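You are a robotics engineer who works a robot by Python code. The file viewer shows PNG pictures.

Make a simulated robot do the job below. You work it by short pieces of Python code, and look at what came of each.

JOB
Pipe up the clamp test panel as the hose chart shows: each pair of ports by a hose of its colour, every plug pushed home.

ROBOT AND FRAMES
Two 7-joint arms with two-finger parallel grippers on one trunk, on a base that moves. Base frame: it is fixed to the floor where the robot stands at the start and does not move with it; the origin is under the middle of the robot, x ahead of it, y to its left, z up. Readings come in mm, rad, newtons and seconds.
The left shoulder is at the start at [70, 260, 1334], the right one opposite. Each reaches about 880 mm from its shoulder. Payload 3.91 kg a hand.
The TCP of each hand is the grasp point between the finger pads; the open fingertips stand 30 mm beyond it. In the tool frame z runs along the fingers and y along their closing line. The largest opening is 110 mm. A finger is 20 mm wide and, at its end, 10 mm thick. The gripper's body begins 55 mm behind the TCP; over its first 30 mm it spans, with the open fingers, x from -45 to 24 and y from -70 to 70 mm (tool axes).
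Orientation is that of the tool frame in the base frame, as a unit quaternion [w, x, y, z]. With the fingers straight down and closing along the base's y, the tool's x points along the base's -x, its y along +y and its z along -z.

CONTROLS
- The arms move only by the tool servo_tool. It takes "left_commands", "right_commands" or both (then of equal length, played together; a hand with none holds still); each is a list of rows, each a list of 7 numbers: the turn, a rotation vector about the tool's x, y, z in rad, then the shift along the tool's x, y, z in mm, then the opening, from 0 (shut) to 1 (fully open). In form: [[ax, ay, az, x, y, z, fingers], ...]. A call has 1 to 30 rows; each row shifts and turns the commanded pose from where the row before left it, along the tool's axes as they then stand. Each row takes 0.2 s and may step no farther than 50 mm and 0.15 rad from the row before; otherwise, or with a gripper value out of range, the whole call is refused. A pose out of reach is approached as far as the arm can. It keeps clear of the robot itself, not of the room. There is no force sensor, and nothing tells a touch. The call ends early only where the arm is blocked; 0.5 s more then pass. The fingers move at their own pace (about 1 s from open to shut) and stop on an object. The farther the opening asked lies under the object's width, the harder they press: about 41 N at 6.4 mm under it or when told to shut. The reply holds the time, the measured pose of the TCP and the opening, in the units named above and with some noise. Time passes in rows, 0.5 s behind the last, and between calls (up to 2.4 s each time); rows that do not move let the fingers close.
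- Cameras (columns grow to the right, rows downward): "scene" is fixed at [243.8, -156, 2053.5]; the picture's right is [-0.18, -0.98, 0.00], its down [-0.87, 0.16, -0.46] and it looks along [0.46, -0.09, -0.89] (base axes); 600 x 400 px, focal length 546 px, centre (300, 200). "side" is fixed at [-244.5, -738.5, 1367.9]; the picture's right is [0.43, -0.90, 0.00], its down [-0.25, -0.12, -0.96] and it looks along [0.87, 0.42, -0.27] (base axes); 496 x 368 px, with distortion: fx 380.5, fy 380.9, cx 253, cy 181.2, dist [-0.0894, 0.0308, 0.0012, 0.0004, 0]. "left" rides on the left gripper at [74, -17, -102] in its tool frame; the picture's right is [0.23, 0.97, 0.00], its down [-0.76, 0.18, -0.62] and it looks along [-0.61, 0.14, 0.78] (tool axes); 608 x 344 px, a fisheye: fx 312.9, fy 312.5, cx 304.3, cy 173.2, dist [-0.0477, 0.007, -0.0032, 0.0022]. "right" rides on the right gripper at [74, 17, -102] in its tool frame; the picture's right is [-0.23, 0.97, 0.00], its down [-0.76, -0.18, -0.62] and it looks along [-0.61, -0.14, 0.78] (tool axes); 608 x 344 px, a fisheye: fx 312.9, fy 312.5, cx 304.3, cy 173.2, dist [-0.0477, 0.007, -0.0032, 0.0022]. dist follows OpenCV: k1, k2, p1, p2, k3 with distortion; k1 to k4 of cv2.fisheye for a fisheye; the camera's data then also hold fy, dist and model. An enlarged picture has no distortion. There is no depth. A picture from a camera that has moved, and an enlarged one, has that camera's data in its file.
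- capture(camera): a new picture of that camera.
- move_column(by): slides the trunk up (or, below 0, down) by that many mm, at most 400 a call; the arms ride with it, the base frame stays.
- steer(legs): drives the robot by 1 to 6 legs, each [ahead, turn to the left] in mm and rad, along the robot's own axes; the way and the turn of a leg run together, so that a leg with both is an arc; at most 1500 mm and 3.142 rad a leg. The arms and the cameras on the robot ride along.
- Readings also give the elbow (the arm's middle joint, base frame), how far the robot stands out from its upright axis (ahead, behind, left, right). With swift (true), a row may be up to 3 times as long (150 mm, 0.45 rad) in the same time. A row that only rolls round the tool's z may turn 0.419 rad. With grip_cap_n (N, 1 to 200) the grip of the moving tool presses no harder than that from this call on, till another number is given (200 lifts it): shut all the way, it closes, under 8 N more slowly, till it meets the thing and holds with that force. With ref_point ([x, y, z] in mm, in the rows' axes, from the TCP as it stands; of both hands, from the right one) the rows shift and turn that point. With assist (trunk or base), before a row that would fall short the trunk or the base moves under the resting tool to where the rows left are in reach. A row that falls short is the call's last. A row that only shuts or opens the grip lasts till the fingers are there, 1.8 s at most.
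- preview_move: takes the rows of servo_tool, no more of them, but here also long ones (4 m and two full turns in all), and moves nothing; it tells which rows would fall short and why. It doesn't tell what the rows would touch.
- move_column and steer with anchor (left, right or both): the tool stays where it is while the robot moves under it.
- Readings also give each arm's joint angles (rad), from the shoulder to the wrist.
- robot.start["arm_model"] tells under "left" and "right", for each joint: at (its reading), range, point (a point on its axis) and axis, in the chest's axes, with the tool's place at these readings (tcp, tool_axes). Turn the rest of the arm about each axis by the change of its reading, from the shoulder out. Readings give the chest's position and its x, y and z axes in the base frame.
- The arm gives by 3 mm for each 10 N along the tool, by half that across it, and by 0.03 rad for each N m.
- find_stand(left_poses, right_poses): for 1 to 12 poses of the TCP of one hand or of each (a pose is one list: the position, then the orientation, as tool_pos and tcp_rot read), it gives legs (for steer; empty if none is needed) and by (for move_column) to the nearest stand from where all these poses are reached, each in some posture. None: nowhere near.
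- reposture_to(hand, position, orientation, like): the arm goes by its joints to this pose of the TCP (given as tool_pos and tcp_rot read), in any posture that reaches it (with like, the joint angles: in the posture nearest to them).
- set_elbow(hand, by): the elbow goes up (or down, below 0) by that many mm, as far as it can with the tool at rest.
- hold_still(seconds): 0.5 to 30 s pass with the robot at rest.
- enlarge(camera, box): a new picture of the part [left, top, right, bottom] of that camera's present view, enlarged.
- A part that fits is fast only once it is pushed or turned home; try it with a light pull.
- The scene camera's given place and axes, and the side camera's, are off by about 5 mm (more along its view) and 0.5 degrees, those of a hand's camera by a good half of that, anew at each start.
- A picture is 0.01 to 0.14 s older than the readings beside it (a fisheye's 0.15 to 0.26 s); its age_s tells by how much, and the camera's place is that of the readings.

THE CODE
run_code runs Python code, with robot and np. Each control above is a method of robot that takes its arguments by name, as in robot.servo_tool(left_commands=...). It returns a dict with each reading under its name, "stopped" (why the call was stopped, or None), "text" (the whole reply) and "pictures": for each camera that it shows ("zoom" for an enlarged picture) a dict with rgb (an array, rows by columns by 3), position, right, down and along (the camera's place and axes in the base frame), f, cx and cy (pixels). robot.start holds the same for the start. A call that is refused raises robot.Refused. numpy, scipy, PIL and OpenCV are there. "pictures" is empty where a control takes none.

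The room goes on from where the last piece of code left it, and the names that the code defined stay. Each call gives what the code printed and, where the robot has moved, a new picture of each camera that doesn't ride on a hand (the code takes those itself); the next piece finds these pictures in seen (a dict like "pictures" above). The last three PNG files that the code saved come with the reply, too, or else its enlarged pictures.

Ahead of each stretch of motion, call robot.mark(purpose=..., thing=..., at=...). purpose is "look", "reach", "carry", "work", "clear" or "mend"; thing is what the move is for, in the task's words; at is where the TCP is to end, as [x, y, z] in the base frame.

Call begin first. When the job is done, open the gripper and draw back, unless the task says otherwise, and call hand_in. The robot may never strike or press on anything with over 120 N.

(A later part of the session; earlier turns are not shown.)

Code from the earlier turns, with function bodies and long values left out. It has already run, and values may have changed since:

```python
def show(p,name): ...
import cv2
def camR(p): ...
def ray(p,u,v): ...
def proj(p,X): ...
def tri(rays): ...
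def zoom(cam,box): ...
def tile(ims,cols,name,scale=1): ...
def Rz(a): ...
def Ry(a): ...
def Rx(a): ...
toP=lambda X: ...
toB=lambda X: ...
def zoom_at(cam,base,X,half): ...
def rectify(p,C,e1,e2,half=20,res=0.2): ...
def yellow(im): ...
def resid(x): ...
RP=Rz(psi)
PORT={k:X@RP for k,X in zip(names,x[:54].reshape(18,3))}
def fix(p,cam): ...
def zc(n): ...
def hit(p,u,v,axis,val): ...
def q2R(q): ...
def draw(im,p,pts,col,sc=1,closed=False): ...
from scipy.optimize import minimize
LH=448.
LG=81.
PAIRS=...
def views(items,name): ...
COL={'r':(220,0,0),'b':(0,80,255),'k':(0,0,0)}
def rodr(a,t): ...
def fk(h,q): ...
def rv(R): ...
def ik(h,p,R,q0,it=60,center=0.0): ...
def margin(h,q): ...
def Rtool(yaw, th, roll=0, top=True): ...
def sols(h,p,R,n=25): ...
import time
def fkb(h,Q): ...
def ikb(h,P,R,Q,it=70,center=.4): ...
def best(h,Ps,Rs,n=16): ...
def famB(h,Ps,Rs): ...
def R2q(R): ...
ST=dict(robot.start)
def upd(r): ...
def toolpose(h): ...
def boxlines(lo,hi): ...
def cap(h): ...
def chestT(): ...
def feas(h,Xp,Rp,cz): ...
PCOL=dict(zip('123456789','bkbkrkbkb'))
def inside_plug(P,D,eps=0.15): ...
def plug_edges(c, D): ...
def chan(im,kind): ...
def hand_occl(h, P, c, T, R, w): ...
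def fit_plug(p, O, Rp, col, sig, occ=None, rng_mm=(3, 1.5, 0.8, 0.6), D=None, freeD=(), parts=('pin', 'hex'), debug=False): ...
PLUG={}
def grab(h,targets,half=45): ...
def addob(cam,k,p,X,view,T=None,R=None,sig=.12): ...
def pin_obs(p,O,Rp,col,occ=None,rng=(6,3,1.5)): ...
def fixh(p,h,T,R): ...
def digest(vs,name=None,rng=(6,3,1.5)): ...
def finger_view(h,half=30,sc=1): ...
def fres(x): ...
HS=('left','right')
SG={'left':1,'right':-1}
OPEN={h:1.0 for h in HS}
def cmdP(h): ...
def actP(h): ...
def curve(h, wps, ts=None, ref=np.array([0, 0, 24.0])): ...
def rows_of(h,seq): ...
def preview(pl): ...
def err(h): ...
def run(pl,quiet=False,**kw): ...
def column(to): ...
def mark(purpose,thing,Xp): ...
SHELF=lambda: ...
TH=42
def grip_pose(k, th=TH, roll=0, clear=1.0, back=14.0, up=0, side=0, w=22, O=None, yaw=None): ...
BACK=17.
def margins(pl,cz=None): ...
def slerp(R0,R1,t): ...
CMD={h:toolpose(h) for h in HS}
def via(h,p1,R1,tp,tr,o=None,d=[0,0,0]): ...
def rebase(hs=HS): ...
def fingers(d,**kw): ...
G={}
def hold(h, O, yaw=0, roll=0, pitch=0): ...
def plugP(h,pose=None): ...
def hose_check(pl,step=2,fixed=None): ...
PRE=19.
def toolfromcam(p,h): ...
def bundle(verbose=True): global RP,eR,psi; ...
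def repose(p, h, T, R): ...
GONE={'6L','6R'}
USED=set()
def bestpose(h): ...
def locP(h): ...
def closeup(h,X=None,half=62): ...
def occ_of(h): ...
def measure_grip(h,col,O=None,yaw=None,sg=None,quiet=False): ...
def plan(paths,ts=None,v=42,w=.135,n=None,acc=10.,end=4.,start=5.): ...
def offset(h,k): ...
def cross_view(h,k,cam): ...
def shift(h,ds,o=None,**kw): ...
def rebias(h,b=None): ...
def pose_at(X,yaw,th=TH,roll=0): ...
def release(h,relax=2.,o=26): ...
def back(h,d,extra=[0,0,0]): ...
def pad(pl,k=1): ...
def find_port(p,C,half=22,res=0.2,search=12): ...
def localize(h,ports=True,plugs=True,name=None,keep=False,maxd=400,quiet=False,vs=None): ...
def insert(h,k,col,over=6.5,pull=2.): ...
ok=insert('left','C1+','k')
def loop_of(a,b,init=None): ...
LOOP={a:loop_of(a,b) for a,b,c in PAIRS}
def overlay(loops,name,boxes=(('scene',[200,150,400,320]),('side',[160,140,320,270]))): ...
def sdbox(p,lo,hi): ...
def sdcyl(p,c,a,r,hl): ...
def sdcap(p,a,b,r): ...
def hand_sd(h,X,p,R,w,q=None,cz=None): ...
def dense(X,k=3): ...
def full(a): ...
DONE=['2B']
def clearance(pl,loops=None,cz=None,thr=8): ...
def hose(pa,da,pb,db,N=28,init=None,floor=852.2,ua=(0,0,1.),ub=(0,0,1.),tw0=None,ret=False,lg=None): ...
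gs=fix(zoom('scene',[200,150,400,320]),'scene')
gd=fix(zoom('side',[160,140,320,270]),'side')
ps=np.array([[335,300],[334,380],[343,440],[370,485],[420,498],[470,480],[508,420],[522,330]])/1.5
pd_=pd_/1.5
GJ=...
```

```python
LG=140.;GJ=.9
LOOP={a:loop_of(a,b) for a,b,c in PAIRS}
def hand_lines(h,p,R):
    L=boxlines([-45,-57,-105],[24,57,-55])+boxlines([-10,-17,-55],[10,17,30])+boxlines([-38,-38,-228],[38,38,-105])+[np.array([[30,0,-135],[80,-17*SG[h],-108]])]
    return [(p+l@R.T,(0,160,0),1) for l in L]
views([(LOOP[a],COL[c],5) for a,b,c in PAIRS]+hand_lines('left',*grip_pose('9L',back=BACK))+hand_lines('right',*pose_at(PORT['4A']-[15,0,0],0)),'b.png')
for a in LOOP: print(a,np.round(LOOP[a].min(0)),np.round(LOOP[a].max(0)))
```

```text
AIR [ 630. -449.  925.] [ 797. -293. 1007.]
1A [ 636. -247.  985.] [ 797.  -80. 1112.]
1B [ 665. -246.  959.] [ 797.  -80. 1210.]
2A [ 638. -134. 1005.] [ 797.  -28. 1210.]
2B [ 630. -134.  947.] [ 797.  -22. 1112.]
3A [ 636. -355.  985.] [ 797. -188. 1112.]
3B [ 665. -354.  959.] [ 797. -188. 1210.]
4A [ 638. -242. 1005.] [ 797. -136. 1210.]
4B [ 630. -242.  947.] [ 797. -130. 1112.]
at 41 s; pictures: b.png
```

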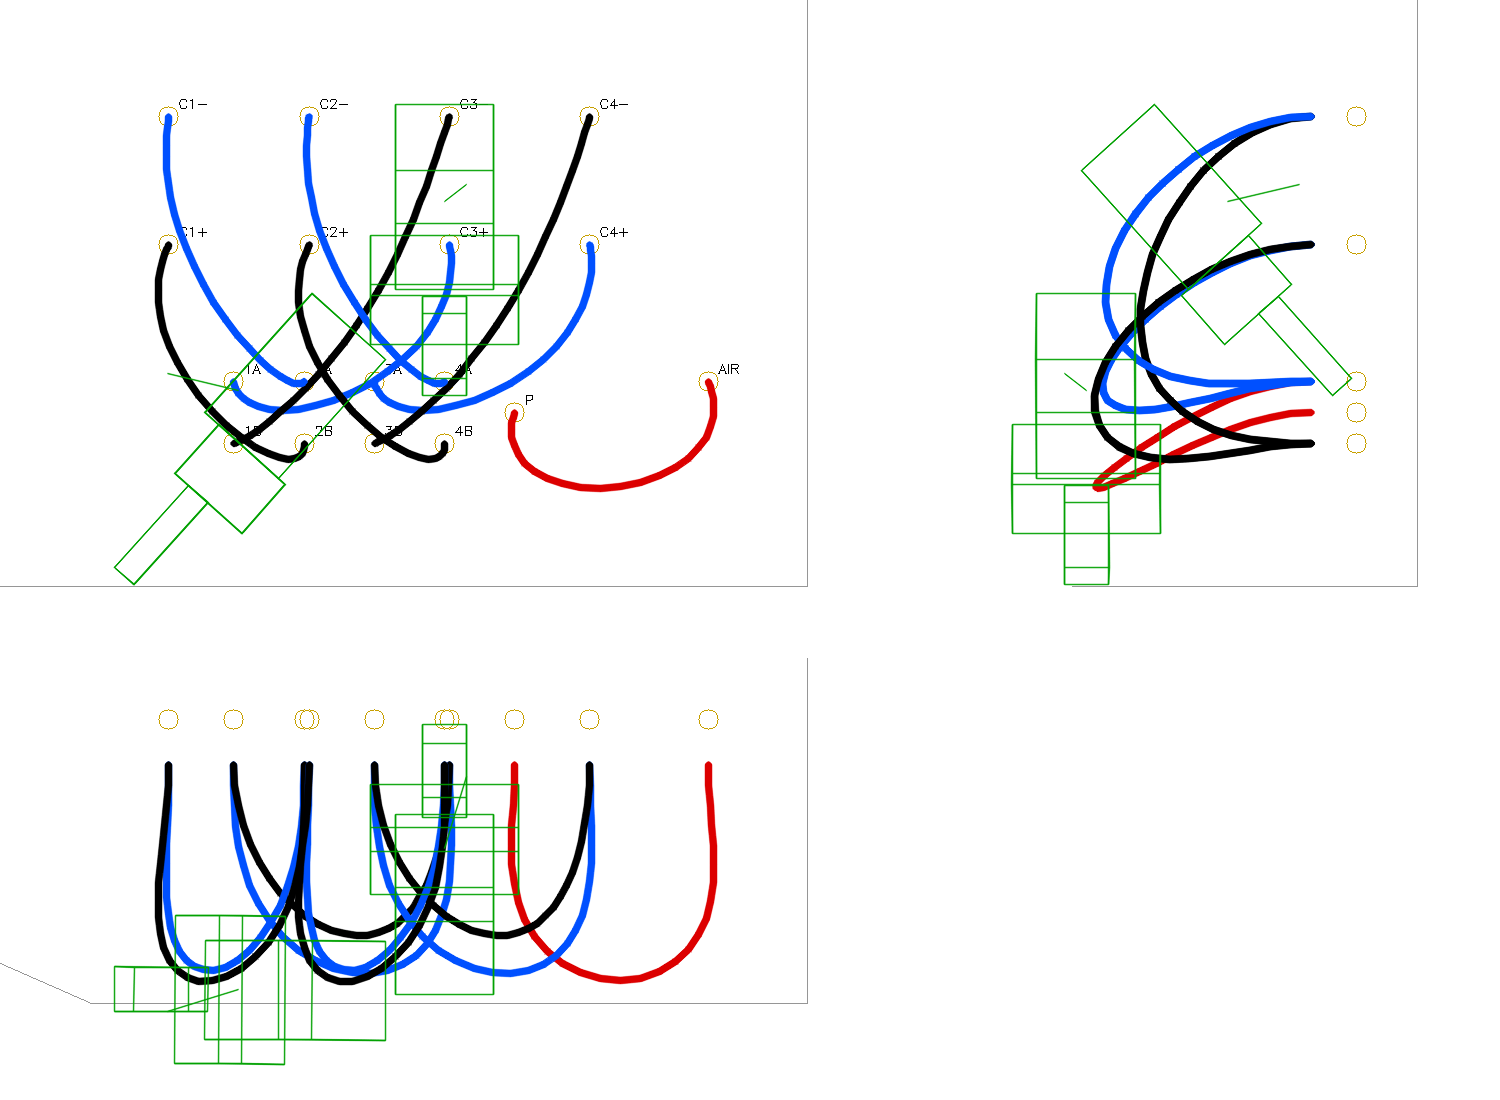

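```python
FULL={a:full(a) for a in LOOP};rolls=list(range(-90,91,15));OTHER={a:b for a,b,c in PAIRS}
HAND={}
for a,b,c in PAIRS:
    l,r_=(a,b) if PORT[a][1]>PORT[b][1] else (b,a);HAND[l]='left';HAND[r_]='right'
def insT(k,roll,th=TH):
    R=Rtool(0,th,roll);return PORT[k]-R@[7,0,38],R
CL={};MG={}
for k in PORT:
    if k in('2B','C1+'): continue
    h=HAND[k];L=[feas(h,*insT(k,r_),1400) for r_ in rolls];sc,Q,pts=famB(h,[l[0] for l in L],[l[1] for l in L])
    for r_,s_,q in zip(rolls,sc,Q):
        p,R=insT(k,r_);MG[k,r_]=s_
        for a in FULL:
            if k in(a,OTHER[a]): continue
            f=lambda pp,qq=None:min(d.min() for d in hand_sd(h,FULL[a],pp,R,20,qq,1400).values())-3
            c0=f(p,q);c1=min(f(p-d*R[:,2]) for d in range(15,230,15));c2=min(f(p-[d,0,0]) for d in range(15,230,15));CL[k,r_,a]=(c0,c1,c2)
def pcost(k,S):
    b=(1e9,)
    for r_ in rolls:
        if MG[k,r_]<.08: continue
        if not S: c=0
        else:
            M=np.maximum(0,4-np.array([CL[k,r_,a] for a in S]));c=2*M[:,0].sum()+min(M[:,1].sum(),M[:,2].sum())
        c+=abs(r_)/30
        if c<b[0]: b=(c,r_)
    return b
import functools,itertools
REM=[a for a,b,c in PAIRS if a!='2B']
@functools.lru_cache(None)
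def step(a,S): x,y=pcost(a,S),pcost(OTHER[a],S);return x[0]+y[0],x,y
res=[]
for perm in itertools.permutations(REM):
    S=('2B',);c=0
    for a in perm: c+=step(a,S)[0];S=tuple(sorted(S+(a,)))
    res.append((c,perm))
res.sort()
def desc(perm):
    S=('2B',);o=[]
    for a in perm:
        c,x_,y=step(a,S);o.append('%s(%d:%.0f)-%s(%d:%.0f)'%(a,x_[1],x_[0],OTHER[a],y[1],y[0]));S=tuple(sorted(S+(a,)))
    return ' '.join(o)
shown=0
for c,p in res:
    if p[-1]=='AIR':
        print(round(c),desc(p));shown+=1
        if shown>11:break
print(round(res[0][0]),desc(res[0][1]))
p=('2A','4B','4A','1B','1A','3B','3A','AIR');print([round(c) for c,q in res if q==p],desc(p))
```

```text
102 2A(0:0)-C1-(0:0) 4B(0:0)-C2+(0:0) 3B(15:0)-C4-(0:0) 3A(15:0)-C4+(-60:2) 4A(0:0)-C2-(0:0) 1A(-90:3)-C3+(0:0) 1B(-75:2)-C3-(0:0) AIR(0:0)-P(0:93)
102 2A(0:0)-C1-(0:0) 4B(0:0)-C2+(0:0) 3B(15:0)-C4-(0:0) 4A(0:0)-C2-(0:0) 3A(15:0)-C4+(-60:2) 1A(-90:3)-C3+(0:0) 1B(-75:2)-C3-(0:0) AIR(0:0)-P(0:93)
102 3A(0:0)-C4+(0:0) 3B(0:0)-C4-(0:0) 2A(0:0)-C1-(0:0) 4B(90:3)-C2+(0:0) 4A(0:0)-C2-(0:0) 1A(-90:3)-C3+(0:0) 1B(-75:2)-C3-(0:0) AIR(0:0)-P(0:93)
102 3B(0:0)-C4-(0:0) 2A(0:0)-C1-(0:0) 4B(-15:0)-C2+(0:0) 3A(15:0)-C4+(-60:2) 4A(0:0)-C2-(0:0) 1A(-90:3)-C3+(0:0) 1B(-75:2)-C3-(0:0) AIR(0:0)-P(0:93)
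102 3B(0:0)-C4-(0:0) 2A(0:0)-C1-(0:0) 4B(-15:0)-C2+(0:0) 4A(0:0)-C2-(0:0) 3A(15:0)-C4+(-60:2) 1A(-90:3)-C3+(0:0) 1B(-75:2)-C3-(0:0) AIR(0:0)-P(0:93)
102 2A(0:0)-C1-(0:0) 3B(15:0)-C4-(0:0) 4B(-15:0)-C2+(0:0) 3A(15:0)-C4+(-60:2) 4A(0:0)-C2-(0:0) 1A(-90:3)-C3+(0:0) 1B(-75:2)-C3-(0:0) AIR(0:0)-P(0:93)
102 2A(0:0)-C1-(0:0) 3B(15:0)-C4-(0:0) 4B(-15:0)-C2+(0:0) 4A(0:0)-C2-(0:0) 3A(15:0)-C4+(-60:2) 1A(-90:3)-C3+(0:0) 1B(-75:2)-C3-(0:0) AIR(0:0)-P(0:93)
104 3A(0:0)-C4+(0:0) 3B(0:0)-C4-(0:0) 2A(0:0)-C1-(0:0) 4A(0:0)-C2-(0:0) 4B(90:3)-C2+(60:2) 1A(-90:3)-C3+(0:0) 1B(-75:2)-C3-(0:0) AIR(0:0)-P(0:93)
104 3B(0:0)-C4-(0:0) 2A(0:0)-C1-(0:0) 3A(0:0)-C4+(-60:2) 4B(90:3)-C2+(0:0) 4A(0:0)-C2-(0:0) 1A(-90:3)-C3+(0:0) 1B(-75:2)-C3-(0:0) AIR(0:0)-P(0:93)
104 3B(0:0)-C4-(0:0) 3A(0:0)-C4+(-60:2) 2A(0:0)-C1-(0:0) 4B(90:3)-C2+(0:0) 4A(0:0)-C2-(0:0) 1A(-90:3)-C3+(0:0) 1B(-75:2)-C3-(0:0) AIR(0:0)-P(0:93)
104 4B(0:0)-C2+(0:0) 2A(60:2)-C1-(0:0) 3B(15:0)-C4-(0:0) 3A(15:0)-C4+(-60:2) 4A(0:0)-C2-(0:0) 1A(-90:3)-C3+(0:0) 1B(-75:2)-C3-(0:0) AIR(0:0)-P(0:93)
104 4B(0:0)-C2+(0:0) 2A(60:2)-C1-(0:0) 3B(15:0)-C4-(0:0) 4A(0:0)-C2-(0:0) 3A(15:0)-C4+(-60:2) 1A(-90:3)-C3+(0:0) 1B(-75:2)-C3-(0:0) AIR(0:0)-P(0:93)
8 2A(0:0)-C1-(0:0) 4B(0:0)-C2+(0:0) AIR(0:0)-P(0:0) 3B(15:0)-C4-(0:0) 3A(15:0)-C4+(-60:2) 4A(0:0)-C2-(0:0) 1A(-90:3)-C3+(0:0) 1B(-75:2)-C3-(0:0)
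[361] 2A(0:0)-C1-(0:0) 4B(0:0)-C2+(0:0) 4A(0:0)-C2-(0:0) 1B(-75:2)-C3-(0:0) 1A(-90:3)-C3+(60:2) 3B(0:154)-C4-(0:0) 3A(30:105)-C4+(60:2) AIR(0:0)-P(0:93)
at 41 s; pictures: none, as the robot has not moved
```

```python
for p in[('2A','4B','3B','3A','4A','AIR','1A','1B'),('2A','4B','3B','4A','3A','AIR','1A','1B'),('2A','4B','3B','3A','AIR','4A','1A','1B'),('2A','4B','3B','AIR','3A','4A','1A','1B')]: print(desc(p))
mark('clear','black hose at port C1+',cmdP('left')[0]+[0,0,35]);release('left',relax=2.2);column(1425)
print(ST['chest position'],ST['trunk travel left (down, up)'])
gp={h:grip_pose('9'+h[0].upper(),back=BACK) for h in HS}
hov=lambda h,up=20:(gp[h][0]+[0,0,up],gp[h][1],22)
pa={'left':[(*pose_at([765,25,1160],3),26),(*pose_at([690,65,1060],12),24),(*pose_at([645,45,925],35),22),(*pose_at([627,6,882],68),22),hov('left')],
    'right':[(*cmdP('right'),22),(*pose_at([648,-455,950],-43),22),(*pose_at([636,-472,905],-52),22),(*pose_at([626,-484,882],-72),22),hov('right')]}
pl=pad(plan(pa,ts=[.17,.38,.62,.83,1]),2);print(len(pl['left']),preview(pl));clearance(pl,thr=15)
```

```text
2A(0:0)-C1-(0:0) 4B(0:0)-C2+(0:0) 3B(15:0)-C4-(0:0) 3A(15:0)-C4+(-60:2) 4A(0:0)-C2-(0:0) AIR(0:0)-P(-15:15) 1A(-90:3)-C3+(0:0) 1B(-75:2)-C3-(0:0)
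2A(0:0)-C1-(0:0) 4B(0:0)-C2+(0:0) 3B(15:0)-C4-(0:0) 4A(0:0)-C2-(0:0) 3A(15:0)-C4+(-60:2) AIR(0:0)-P(-15:15) 1A(-90:3)-C3+(0:0) 1B(-75:2)-C3-(0:0)
2A(0:0)-C1-(0:0) 4B(0:0)-C2+(0:0) 3B(15:0)-C4-(0:0) 3A(15:0)-C4+(-60:2) AIR(0:0)-P(-30:1) 4A(0:0)-C2-(0:0) 1A(-90:3)-C3+(0:0) 1B(-75:2)-C3-(0:0)
2A(0:0)-C1-(0:0) 4B(0:0)-C2+(0:0) 3B(15:0)-C4-(0:0) AIR(0:0)-P(-30:1) 3A(15:0)-C4+(-60:2) 4A(0:0)-C2-(0:0) 1A(-90:3)-C3+(0:0) 1B(-75:2)-C3-(0:0)
left opened 26.1
column 34.299999999999955 [array([ 1.7, -2.7, -0.6, -0.6,  0.2,  0.2]), array([ 0.1,  0.6, -2.1,  0.1, -0.1,  0. ])]
[55.0, -229.3, 1423.1] [-935.0, 5.0]
22 every row is in reach
left margin 0.12 at 19 near: 9:8 2B/rail, 10:4 2B/body, 11:-4 2B/body, 12:-11 2B/body, 13:-15 2B/body, 14:-17 2B/body, 15:-16 2B/body, 16:-15 2B/body, 17:-15 2B/body, 18:-14 2B/body, 19:-14 2B/body, 20:-14 2B/body, 21:-14 2B/body
right margin 0.09 at 19 near:
at 43 s; pictures: scene, side
```

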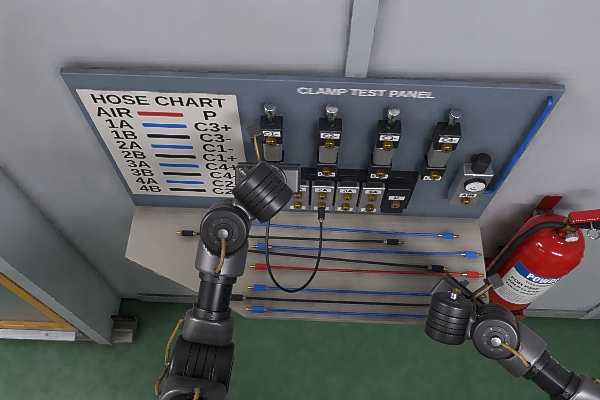

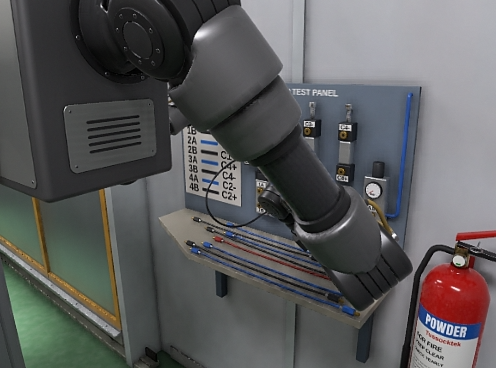

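```python
pa={'left':[(*pose_at([760,35,1160],2),26),(*pose_at([680,75,1055],8),24),(*pose_at([625,50,925],25),22),(*pose_at([616,8,882],52),22),(*pose_at([622,-1,876],78),22),hov('left',18)],
    'right':[(*cmdP('right'),22),(*pose_at([648,-455,950],-43),22),(*pose_at([636,-472,905],-50),22),(*pose_at([627,-483,882],-65),22),(*pose_at([625,-486,876],-81),22),hov('right',18)]}
pl=pad(plan(pa,ts=[.16,.35,.56,.75,.91,1]),2);print(len(pl['left']),preview(pl));clearance(pl,thr=15)
def push_sim(a,pl,sub=7.,X0=None):
    # quasi-static loop under the moving hands (no friction)
    b=OTHER[a];pa_,pb_=PORT[a]-[34.5,0,0],PORT[b]-[34.5,0,0];X=(LOOP[a] if X0 is None else X0).copy();N=len(X)-1;hh=LH/N;out=[];ex=np.array([-1.,0,0])
    Qs={}
    for h,s in pl.items():
        L=[feas(h,p,R,ST['chest position'][2]) for p,R,_ in s];Qs[h]=famB(h,[l[0] for l in L],[l[1] for l in L])[1]
    n=len(next(iter(pl.values())));c,Rc=chestT()
    for i in range(1,n):
        m=int(max(np.linalg.norm(s[i][0]-s[i-1][0])+200*np.linalg.norm(rv(s[i][1]@s[i-1][1].T)) for s in pl.values())/sub)+1
        for t in np.arange(1,m+1)/m:
            H=[]
            for h,s in pl.items():
                p=s[i-1][0]*(1-t)+s[i][0]*t;R=slerp(s[i-1][1],s[i][1],t);tt,Rt,pts,ax=fk(h,Qs[h][i-1]*(1-t)+Qs[h][i]*t);P=toP(c+pts@Rc.T);A=toP(ax@Rc.T)
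                def sd(Y,h=h,p=p,R=R,P=P,A=A,w=max(s[i][2],14)):
                    D=hand_sd(h,Y,p,R,w);D['wrist']=np.minimum(sdcyl(Y,P[5],A[5],39,46),sdcyl(Y,P[4],A[4],39,46));return np.min(list(D.values()),0)-3
                if sd(X).min()<12 or np.abs(X-LOOP[a]).max()>2: H.append(sd)
            if not H: continue
            for rep in range(2):
                Y=np.vstack([X,(X[1:]+X[:-1])/2]);Y0=Y.copy();cons=[]
                for sd in H:
                    d=sd(Y);g=np.array([sd(Y+e*.5)-sd(Y-e*.5) for e in np.eye(3)]).T;cons.append((d,g/(np.linalg.norm(g,axis=1)[:,None]+1e-9)))
                Xp=X.copy()
                def E(v):
                    Xx=np.vstack([pa_-hh*ex,pa_,v.reshape(-1,3),pb_,pb_-hh*ex]);Gr=np.zeros_like(Xx);e=Xx[1:]-Xx[:-1];l=np.linalg.norm(e,axis=1);tt=e/l[:,None];cc=tt[1:]-tt[:-1];w=np.ones(len(cc));w[0]=w[-1]=2;B=LG**3/hh
                    en=.5*B*(w*(cc**2).sum(1)).sum();gc=B*w[:,None]*cc;gt=np.zeros_like(tt);gt[1:]+=gc;gt[:-1]-=gc
                    en+=750*((l-hh)**2).sum();ge=(gt-tt*(gt*tt).sum(1)[:,None])/l[:,None]+(1500*(l-hh))[:,None]*tt;Gr[1:]+=ge;Gr[:-1]-=ge;en+=hh*Xx[:,2].sum();Gr[:,2]+=hh
                    Z_=Xx[1:-1];Y=np.vstack([Z_,(Z_[1:]+Z_[:-1])/2]);gy=np.zeros_like(Y)
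                    for d,g in cons:
                        pen=np.clip(-(d+((Y-Y0)*g).sum(1)),0,None);en+=400*(pen**2).sum();gy-=800*pen[:,None]*g
                    en+=.5*((Z_-Xp)**2).sum();gz=gy[:N+1]+(Z_-Xp);gz[1:]+=gy[N+1:]/2;gz[:-1]+=gy[N+1:]/2;Gr[1:-1]+=gz
                    return en,Gr[2:-2].ravel()
                r=minimize(E,X[1:-1].ravel(),jac=True,method='L-BFGS-B',options=dict(maxiter=120));X=np.vstack([pa_,r.x.reshape(-1,3),pb_])
        out.append(X)
    return out
t0=time.time();S_=push_sim('2B',{'left':pl['left']+[(*gp['left'],22)]});print(time.time()-t0,[int(np.linalg.norm(X-LOOP['2B'],axis=1).max()) for X in S_])
views([(X,(150,150,150),1) for X in S_]+[(S_[-1],(0,0,0),5)]+hand_lines('left',*gp['left']),'b.png')
```

```text
23 every row is in reach
left margin 0.12 at 20 near: 12:12 2B/rail, 13:5 2B/body, 14:-3 2B/body, 15:-10 2B/body, 16:-16 2B/body, 17:-14 2B/body, 18:-13 2B/body, 19:-13 2B/body, 20:-13 2B/body, 21:-13 2B/body, 22:-13 2B/body
right margin 0.1 at 20 near: 
5.0339789390563965 [0, 0, 0, 0, 0, 0, 0, 0, 0, 0, 0, 6, 8, 10, 25, 23, 24, 31, 36, 39, 39, 39, 29]
at 43 s; pictures: scene, side, b.png
```

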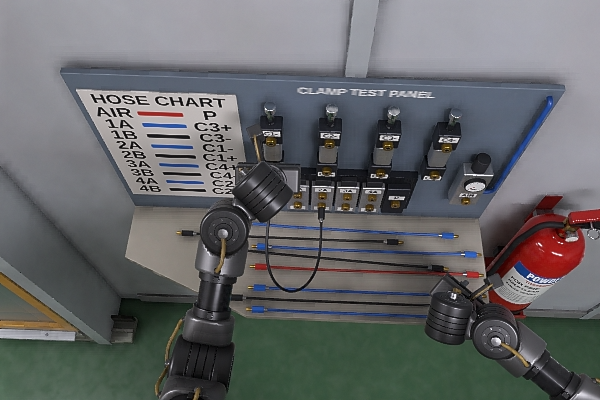

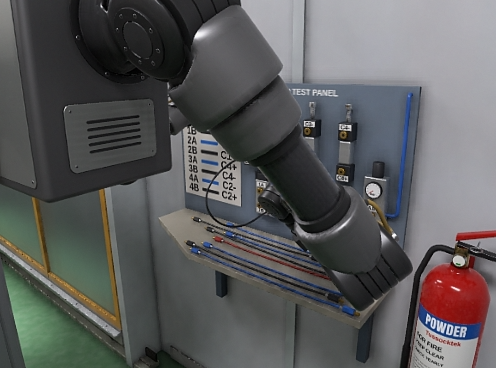

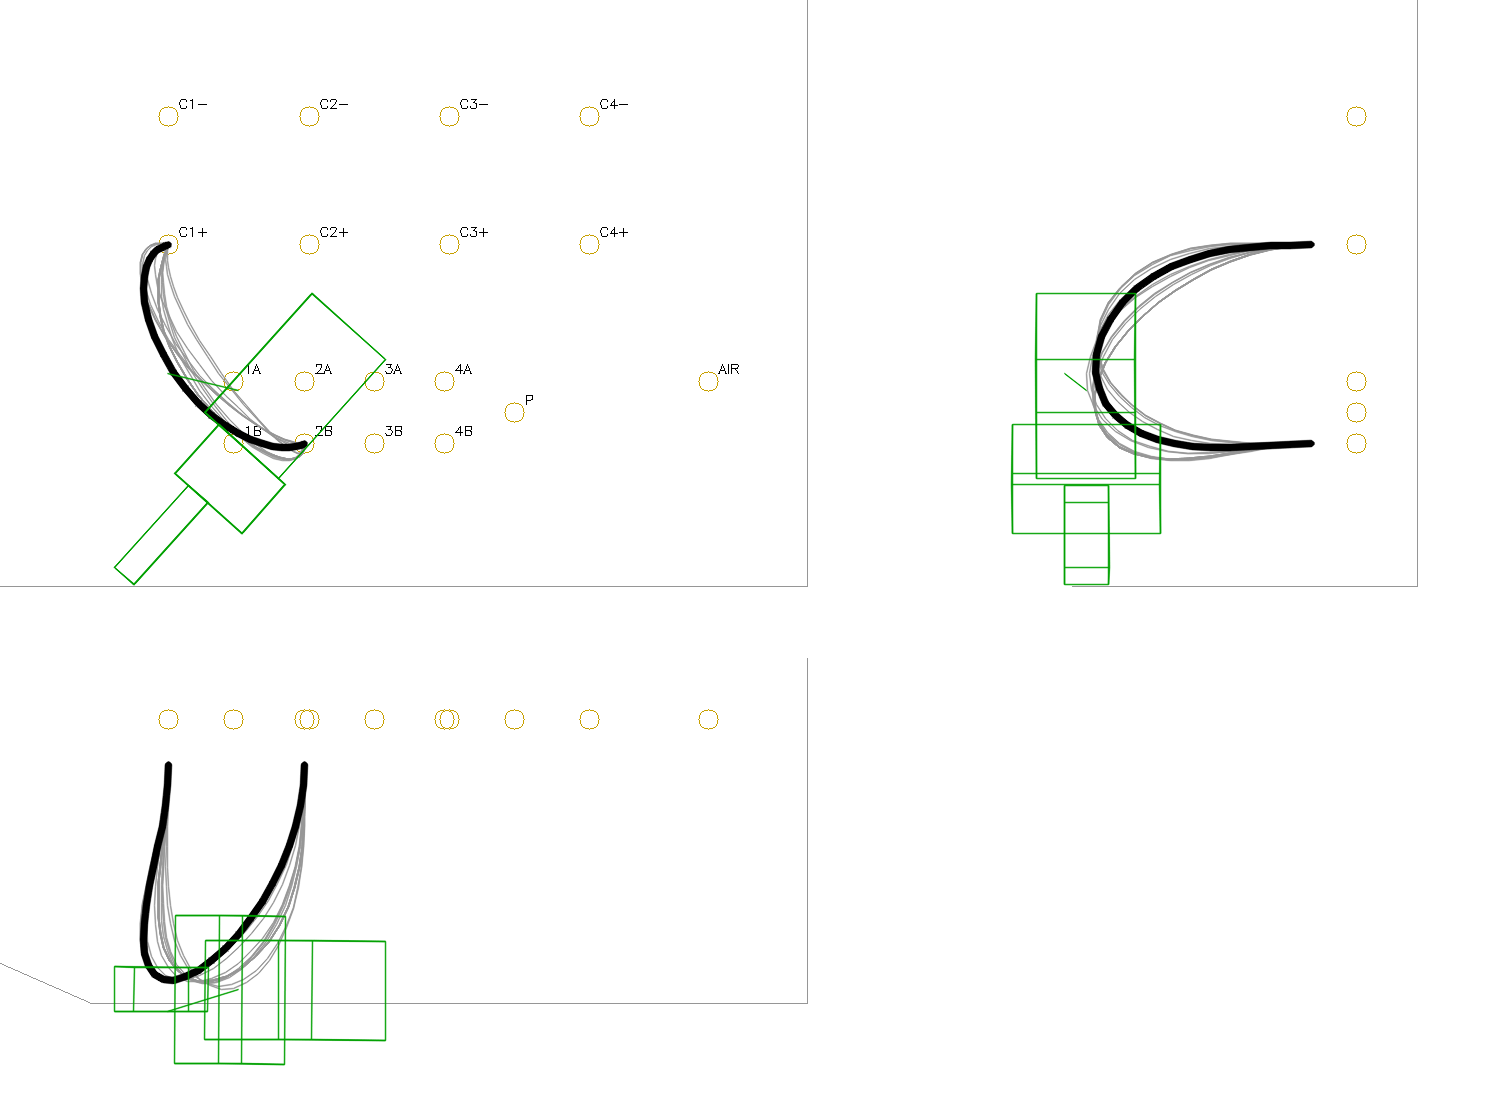

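```python
mark('reach','blue hose',gp['left'][0]);run(pl)
for h in HS: localize(h)
def find_plug(h,k,show=None,rng=(4,2,1,.6)):
    O,yaw=PLUG[k];p=closeup(h,toB(O-8*Rz(yaw)[:,0]));o=fit_plug(p,toB(O),RP@Rz(yaw),PCOL[k[0]],[4,4,.05,.03,.003,.08],occ=occ_of(h),rng_mm=rng)
    a=toP(o['R'][:,0]);print(k,'moved',np.round(toP(o['O'])-O,2),'yaw',round(np.degrees(np.arctan2(a[1],a[0])),1),o['n'],round(o['rms'],2));return [toP(o['O']),np.arctan2(a[1],a[0])],o['big']
F={h:find_plug(h,'9'+h[0].upper()) for h in HS}
tile([F[h][1] for h in HS],2,'a.png',.8)
def views2(name='c.png',b1=[170,110,500,350],b2=[150,90,420,330]): tile([zoom('scene',b1)['rgb'],zoom('side',b2)['rgb']],2,name,1.5)
views2()
```

```text
left rows 23 t 48.2 err [ 0.58 -4.34 -0.48 -0.36  0.21  0.17] w 21.8 q [ 0.63  0.03 -1.1   1.    0.28 -1.88 -1.08] chest z 1424.7
right rows 23 t 48.2 err [-0.06  2.44 -2.64  0.22  0.12 -0.17] w 22.9 q [ 0.51  0.24 -0.82  1.22 -0.16 -1.9  -0.79] chest z 1424.7
left seen 1L:0.5 3L:0.3 4L:0.7 5L:1.9 7L:0.3 8L:1.2 9L:0.4 
   loc-reading [ 0.24 -0.1   0.72] loc-cam [ 0.19 -0.33 -0.48] loc-cmd [ 0.88 -4.5   0.18] [-0.55  0.21 -0.04] sd [0.23 0.26 0.29]
right seen 1R:0.5 3R:0.8 5R:0.6 7R:0.4 9R:0.6 
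   loc-reading [ 0.04  1.08 -0.23] loc-cam [ 0.49  0.03 -0.42] loc-cmd [-0.01  3.56 -2.92] [ 0.38  0.08 -0.18] sd [0.23 0.25 0.29]
9L moved [ 0.17 -0.11 -0.  ] yaw 90.4 59 0.07
9R moved [-0.16  0.09  0.01] yaw -90.2 75 0.1
at 48 s; pictures: scene, side, a.png, c.png
```

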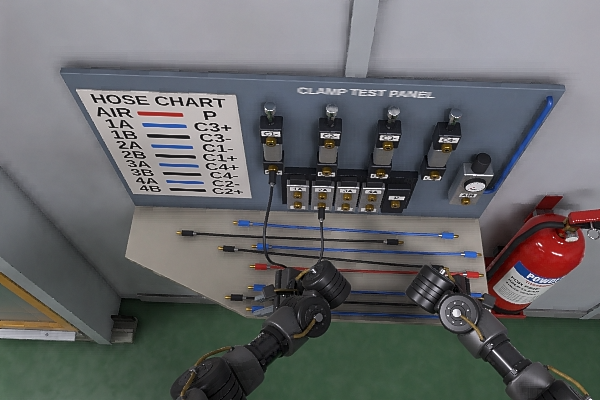

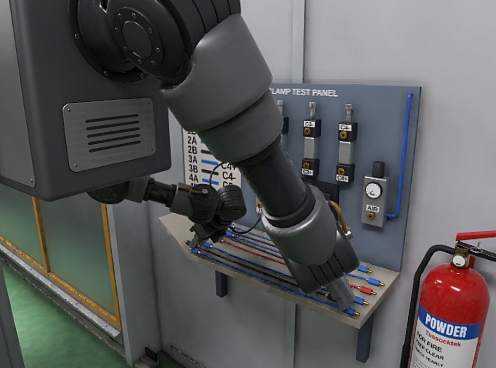

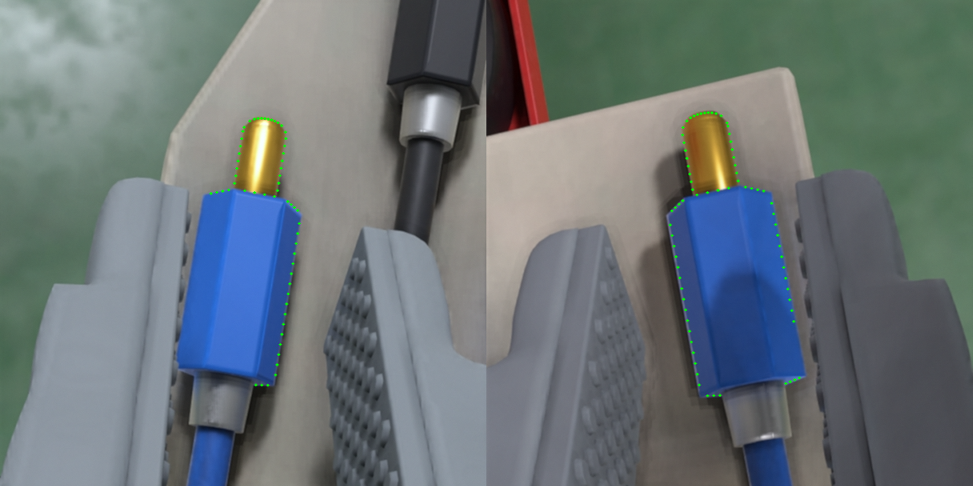

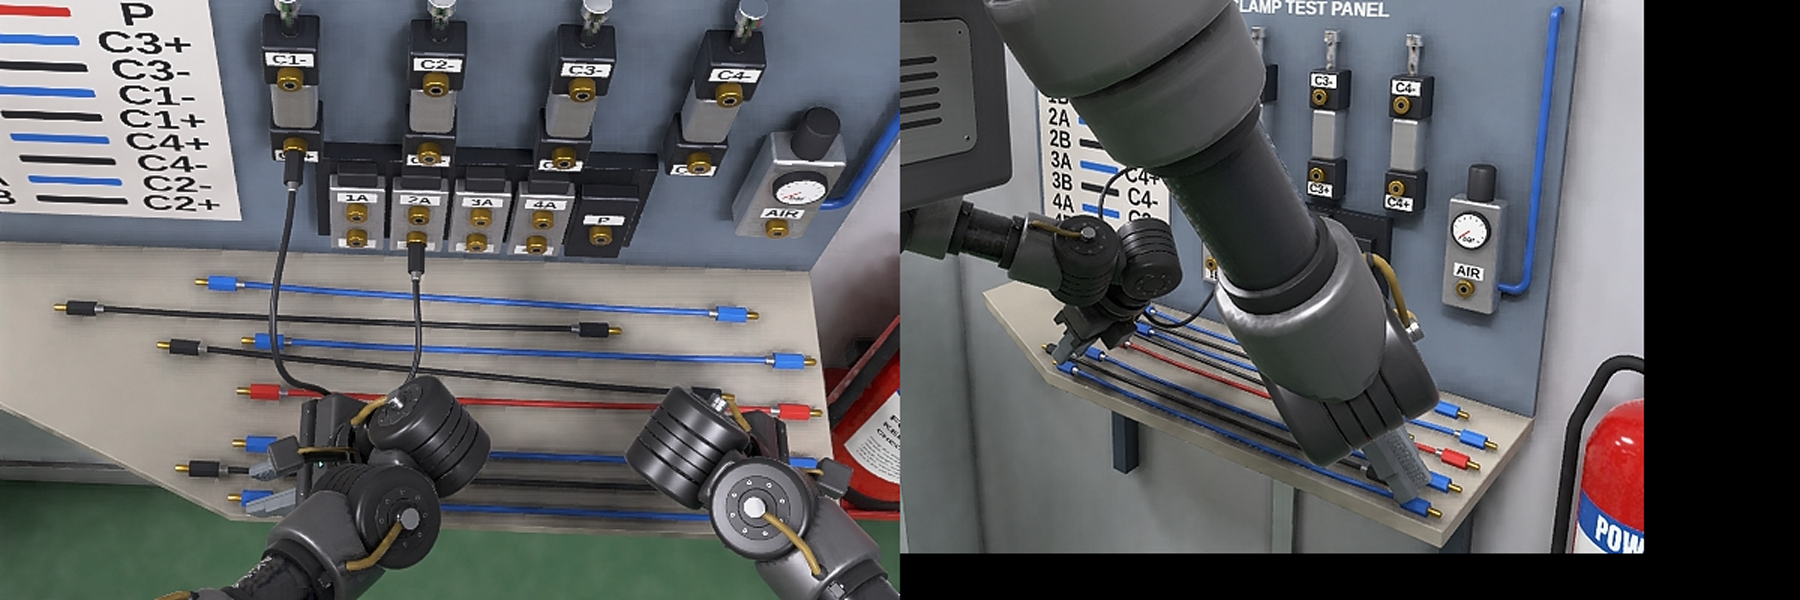

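```python
def relock(hs=HS,rot=True):
    for h in hs: T,R=bestpose(h);CMD[h]=(T,R if rot else CMD[h][1])
def take(n,F,hs=HS):
    relock(hs);gp={h:grip_pose(None,back=BACK,clear=.9,O=F[h][0][0],yaw=F[h][0][1]) for h in hs}
    pl=pad(plan({h:[(gp[h][0]+[0,0,8],gp[h][1],22),(gp[h][0],gp[h][1],22)] for h in hs},n=3))
    for h in hs: pl[h]+=[(*gp[h],0),(*gp[h],0)]
    run(pl);ims=[]
    for h in hs:
        k=n+h[0].upper();GONE.add(k);localize(h);G[h],o=measure_grip(h,PCOL[n],*F[h][0]);ims.append(o['big'])
    tile(ims,2,'a.png',.8)
take('9',F)
```

```text
left rows 6 t 50.1 err [-1.1   0.82 -0.28  0.02 -0.16  0.06] w 14.2 q [ 0.62  0.01 -1.1   0.91  0.28 -1.81 -1.05] chest z 1424.7
right rows 6 t 50.1 err [ 0.05 -2.24  0.17 -0.19  0.06  0.41] w 14.1 q [ 0.51  0.24 -0.85  1.16 -0.16 -1.85 -0.77] chest z 1424.7
left seen 1L:0.8 3L:0.3 5L:1.9 7L:0.4 8L:1.6 
   loc-reading [ 0.73 -0.97  0.84] loc-cam [ 0.89 -0.05 -0.59] loc-cmd [-0.3  -0.19  0.53] [-0.1  -0.26 -0.08] sd [0.26 0.27 0.31]
left plug in tool [ 6.235 -0.185 37.761] axis [ 0.744 -0.002  0.668] fit [ 0.06  0.18 -0.  ] [ 0.1 -0.   0.1] 38 0.14
right seen 1R:1.1 3R:0.7 5R:0.5 7R:1.0 
   loc-reading [0.5  1.6  0.46] loc-cam [-0.75  0.08 -0.92] loc-cmd [ 0.54 -0.6   0.6 ] [-0.07  0.09  0.41] sd [0.27 0.28 0.33]
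right plug in tool [ 5.834 -0.498 37.535] axis [ 0.742 -0.008  0.67 ] fit [ 0.42  0.5  -0.  ] [ 0.6 -0.   0.4] 38 0.08
at 50 s; pictures: scene, side, a.png
```

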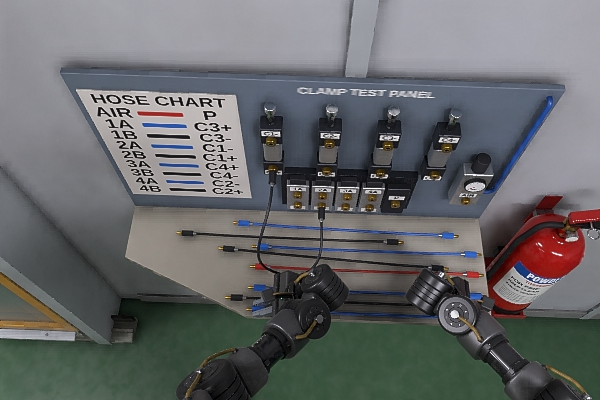

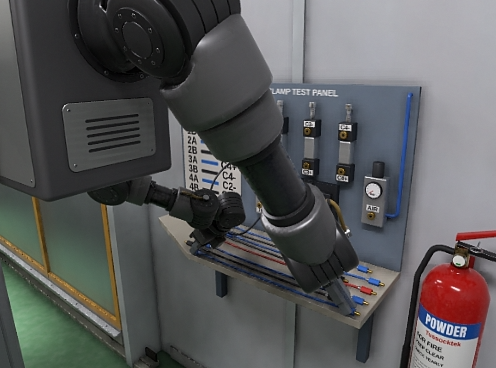

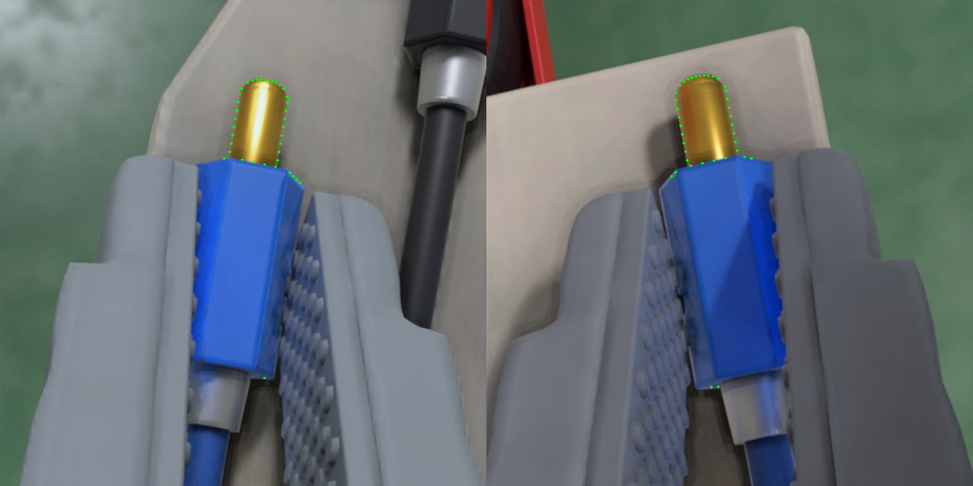

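```python
def hand_pts(h,p,R,q=None,cz=None):
    t=np.array([[x_,y_,z_] for x_ in(-45,-10,24) for y_ in(-57,-28,0,28,57) for z_ in(-105,-75)]+[[x_,y_,-55] for x_ in(-20,20) for y_ in(-58,-20,20,58)]+[[x_,y_,z_] for x_ in(-10,10) for y_ in(-19,19) for z_ in(30,0,-30)]+[[80+a,-18*SG[h]+b,-108+c] for a,b,c in np.vstack([np.eye(3),-np.eye(3)])*17])
    X=p+t@R.T
    if q is not None:
        c,Rc=chestT();c=c.copy();c[2]=cz or c[2];tt,Rt,pts,ax=fk(h,q);P=toP(c+pts@Rc.T);A=toP(ax@Rc.T);an=np.linspace(0,2*np.pi,10,endpoint=False)
        for j in(4,5):
            u=np.cross(A[j],[.3,.5,.8]);u/=np.linalg.norm(u);v=np.cross(A[j],u)
            for sg in(-1,1): X=np.vstack([X,P[j]+sg*46*A[j]+39*(np.outer(np.cos(an),u)+np.outer(np.sin(an),v))])
    return X
def fixed_sd(X):
    D=[878-X[:,0],sdbox(X,[611,-523,800],[880,327,SHELF()])]
    for i in '1234': c=PORT['C'+i+'+'];D.append(sdbox(X,[c[0]+11,c[1]-21,1088],[880,c[1]+21,1300]))
    c=PORT['1B'];D.append(sdbox(X,[c[0]+11,-325,930],[880,c[1]+26,1065]));c=PORT['AIR'];D.append(sdbox(X,[c[0]+1,c[1]-30,985],[880,c[1]+30,1160]))
    for k,c in PORT.items(): D.append(sdcap(X,c+[6,0,0],c+[12,0,0],9) if k not in USED else sdcap(X,c-[30,0,0],c+[12,0,0],8))
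    return np.min(D,0)
def check(pl,loops=None,cz=None,thr=8):
    N=len(next(iter(pl.values())));pl2={h:pl.get(h,[(*cmdP(h),OPEN[h]*110)]*N) for h in HS};clearance(pl,loops,cz,thr);Q={}
    for h,s in pl2.items():
        L=[feas(h,p,R,cz or ST['chest position'][2]) for p,R,_ in s];Q[h]=famB(h,[l[0] for l in L],[l[1] for l in L])[1]
    hh=[min(d.min() for d in hand_sd('right',hand_pts('left',*pl2['left'][i][:2],Q['left'][i],cz),*pl2['right'][i],Q['right'][i],cz).values()) for i in range(N)]
    print('hand-hand',int(min(hh)),'at',int(np.argmin(hh)))
    for h in pl: 
        f=[fixed_sd(np.delete(hand_pts(h,*pl2[h][i][:2],Q[h][i],cz),range(38,50),0)).min() for i in range(N)];print(h,'hand-panel',int(min(f)),'at',int(np.argmin(f)),end='; ')
    print()
def hose_check(pl,step=2,fixed=None,loops=None):
    out=[];X=None;N=len(next(iter(pl.values())));tw=None;txt=[]
    for i in list(range(step-1,N-1,step))+[N-1]:
        e=[];U=[]
        for h in HS:
            if fixed and h in fixed: O,a,u=fixed[h]
            else:
                ps=pl[h][i] if h in pl else cmdP(h);O,a=plugP(h,ps);u=ps[1]@G[h][1][:,2]
            e+=[O-35*a,-a];U.append(u)
        t=np.linspace(0,1,29)[:,None]
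        if X is None: init=None if np.linalg.norm(e[0]-e[2])<380 else e[0]*(1-t)+e[2]*t+np.sin(np.pi*t)*np.array([-.9,0,-.3])*np.sqrt(max(LH**2-np.sum((e[0]-e[2])**2),0))/2.2
        else: init=X+(e[0]-X[0])*(1-t)+(e[2]-X[-1])*t
        X,tw=hose(*e,init=init,ua=U[0],ub=U[1],tw0=tw,ret=True);out.append(X);Xd=dense(X)
        dl=min([(np.linalg.norm(Xd[:,None]-full(a)[None],axis=2).min(),a) for a in (loops if loops is not None else DONE)])
        txt.append('%d: ch%d len%d z%d %s%d'%(i,np.linalg.norm(e[0]-e[2]),np.linalg.norm(np.diff(X,axis=0),axis=1).sum(),X[:,2].min(),dl[1]+':',dl[0]))
    print(' | '.join(txt));return out
def W(h,L): return [(*hold(h,*a),0) for a in L]
relock()
pa={'left':W('left',[([628,8,874],72),([622,28,890],42),([640,58,965],14),([700,68,1100],0),([742,52,1180],0),([745,50,1185],0)]),
    'right':W('right',[([628,-494,874],-72),([626,-432,892],-42),([660,-325,965],-14),([735,-200,1025],0),(PORT['2A']+[-42,-3,4],0),(PORT['2A']-[PRE,0,0],0)])}
pl=pad(plan(pa,ts=[.13,.3,.5,.72,.91,1]),2);t=preview(pl);print(len(pl['left']),t);check(pl);H_=hose_check(pl)
views([(X,(0,0,255),1) for X in H_]+[(LOOP[a],(0,0,0),4) for a in DONE],'b.png')
```

```text
22 every row is in reach
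left margin 0.06 at 16 near: 0:-10 2B/neck, 1:-8 2B/body, 2:-14 2B/body, 3:-16 2B/body, 4:-11 2B/body, 5:-5 2B/body, 6:4 2B/body
right margin 0.16 at 0 near: 
hand-hand 86 at 18
left hand-panel 58 at 0; right hand-panel 57 at 19; 
1: ch443 len449 z831 2B:106 | 3: ch435 len449 z838 2B:101 | 5: ch425 len450 z849 2B:107 | 7: ch412 len451 z861 2B:117 | 9: ch394 len452 z893 2B:114 | 11: ch358 len451 z939 2B:103 | 13: ch311 len449 z984 2B:91 | 15: ch269 len448 z1009 2B:77 | 17: ch257 len447 z1007 2B:43 | 19: ch264 len448 z1003 2B:34 | 21: ch264 len448 z1003 2B:34
at 50 s; pictures: scene, side, b.png
```

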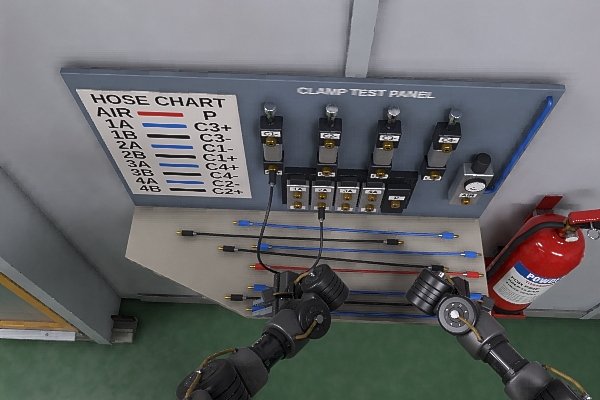

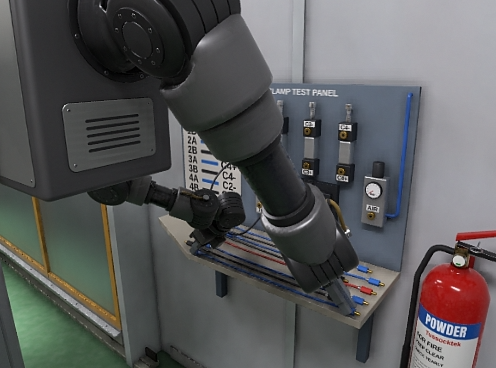

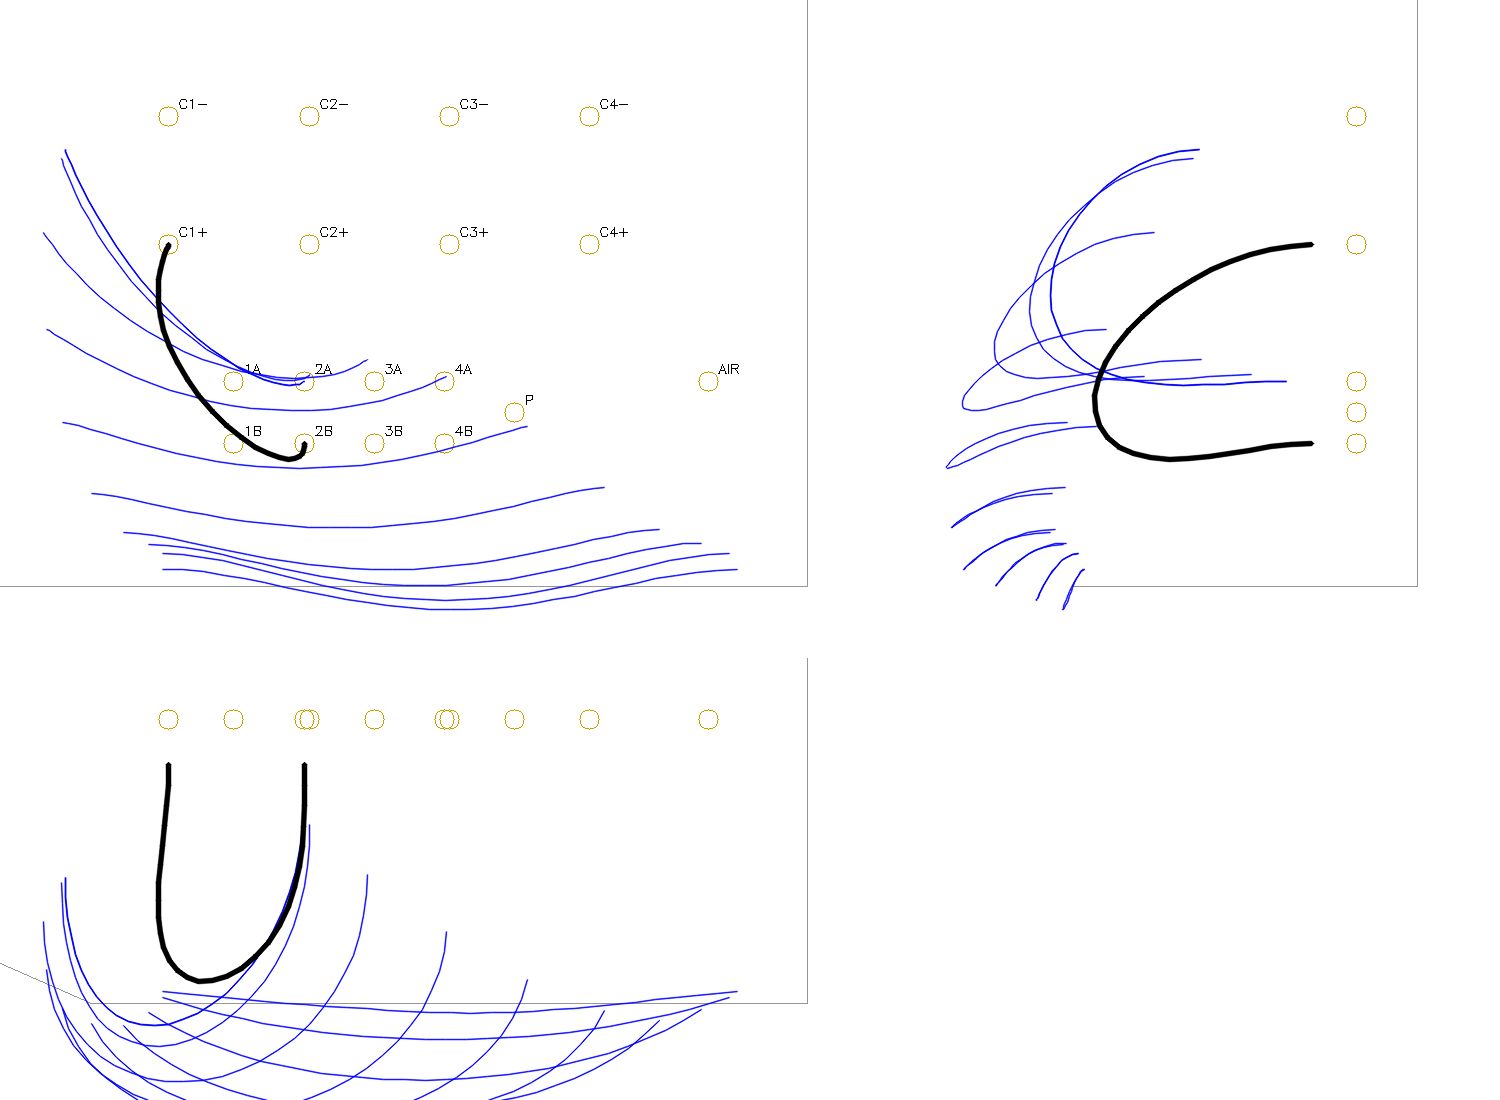

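```python
pa['left']=W('left',[([628,8,874],72),([622,28,890],42),([645,58,965],16,-3),([712,62,1100],6,-9),([752,48,1178],3,-10),([756,46,1183],3,-10)])
pl=pad(plan(pa,ts=[.13,.3,.5,.72,.91,1]),2);t=preview(pl);print(len(pl['left']),t);check(pl)
def aim(h,k,col,cams=None):
    localize(h);g,o=measure_grip(h,col);G[h]=g;d,a=offset(h,k)
    tile([cross_view(h,k,c) for c in(cams or (h,'scene'))],3,'b.png');return d
if t.startswith('every'):
    mark('carry','blue hose, plug for port 2A',pa['right'][-1][0]);run(pl);d=aim('right','2A','b')
```

```text
22 every row is in reach
left margin 0.01 at 16 near: 0:-10 2B/neck, 1:-8 2B/body, 2:-14 2B/body, 3:-16 2B/body, 4:-11 2B/body, 5:-6 2B/body, 6:4 2B/body
right margin 0.16 at 0 near: 
hand-hand 89 at 2
left hand-panel 58 at 0; right hand-panel 57 at 19; 
left rows 22 t 55.5 err [ 0.54  0.09 -0.55  0.17  0.13  0.51] w 14.2 q [ 1.35  0.72 -1.27  1.87 -1.25 -0.69 -0.56] chest z 1425.3
right rows 22 t 55.5 err [-2.44 -1.41 -0.82 -0.25 -0.35 -0.37] w 0.0 q [ 0.98 -0.1  -1.23  0.97 -0.46 -1.15 -1.47] chest z 1425.3
right seen P:1.2 1A:0.5 2A:0.8 3A:0.4 4A:0.7 1B:0.9 3B:0.2 4B:0.4 1L:0.4 3L:0.9 4L:0.0 2R:0.6 
   loc-reading [ 1.24  0.47 -0.72] loc-cam [-0.24 -0.26 -0.43] loc-cmd [-1.24 -0.88 -1.57] [-0.15 -0.22 -0.24] sd [0.16 0.14 0.11]
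right plug in tool [ 7.131 -1.142 38.695] axis [ 0.742 -0.008  0.67 ] fit [1.75 0.63 0.  ] [-0. -0.  0.] 15 0.03
   right front-port [-18.46  -0.33  -1.51] tip [-5.56 -0.38 -1.46] axis deg (y,z) [-0.2  0.2]
at 59 s; pictures: scene, side, b.png
```

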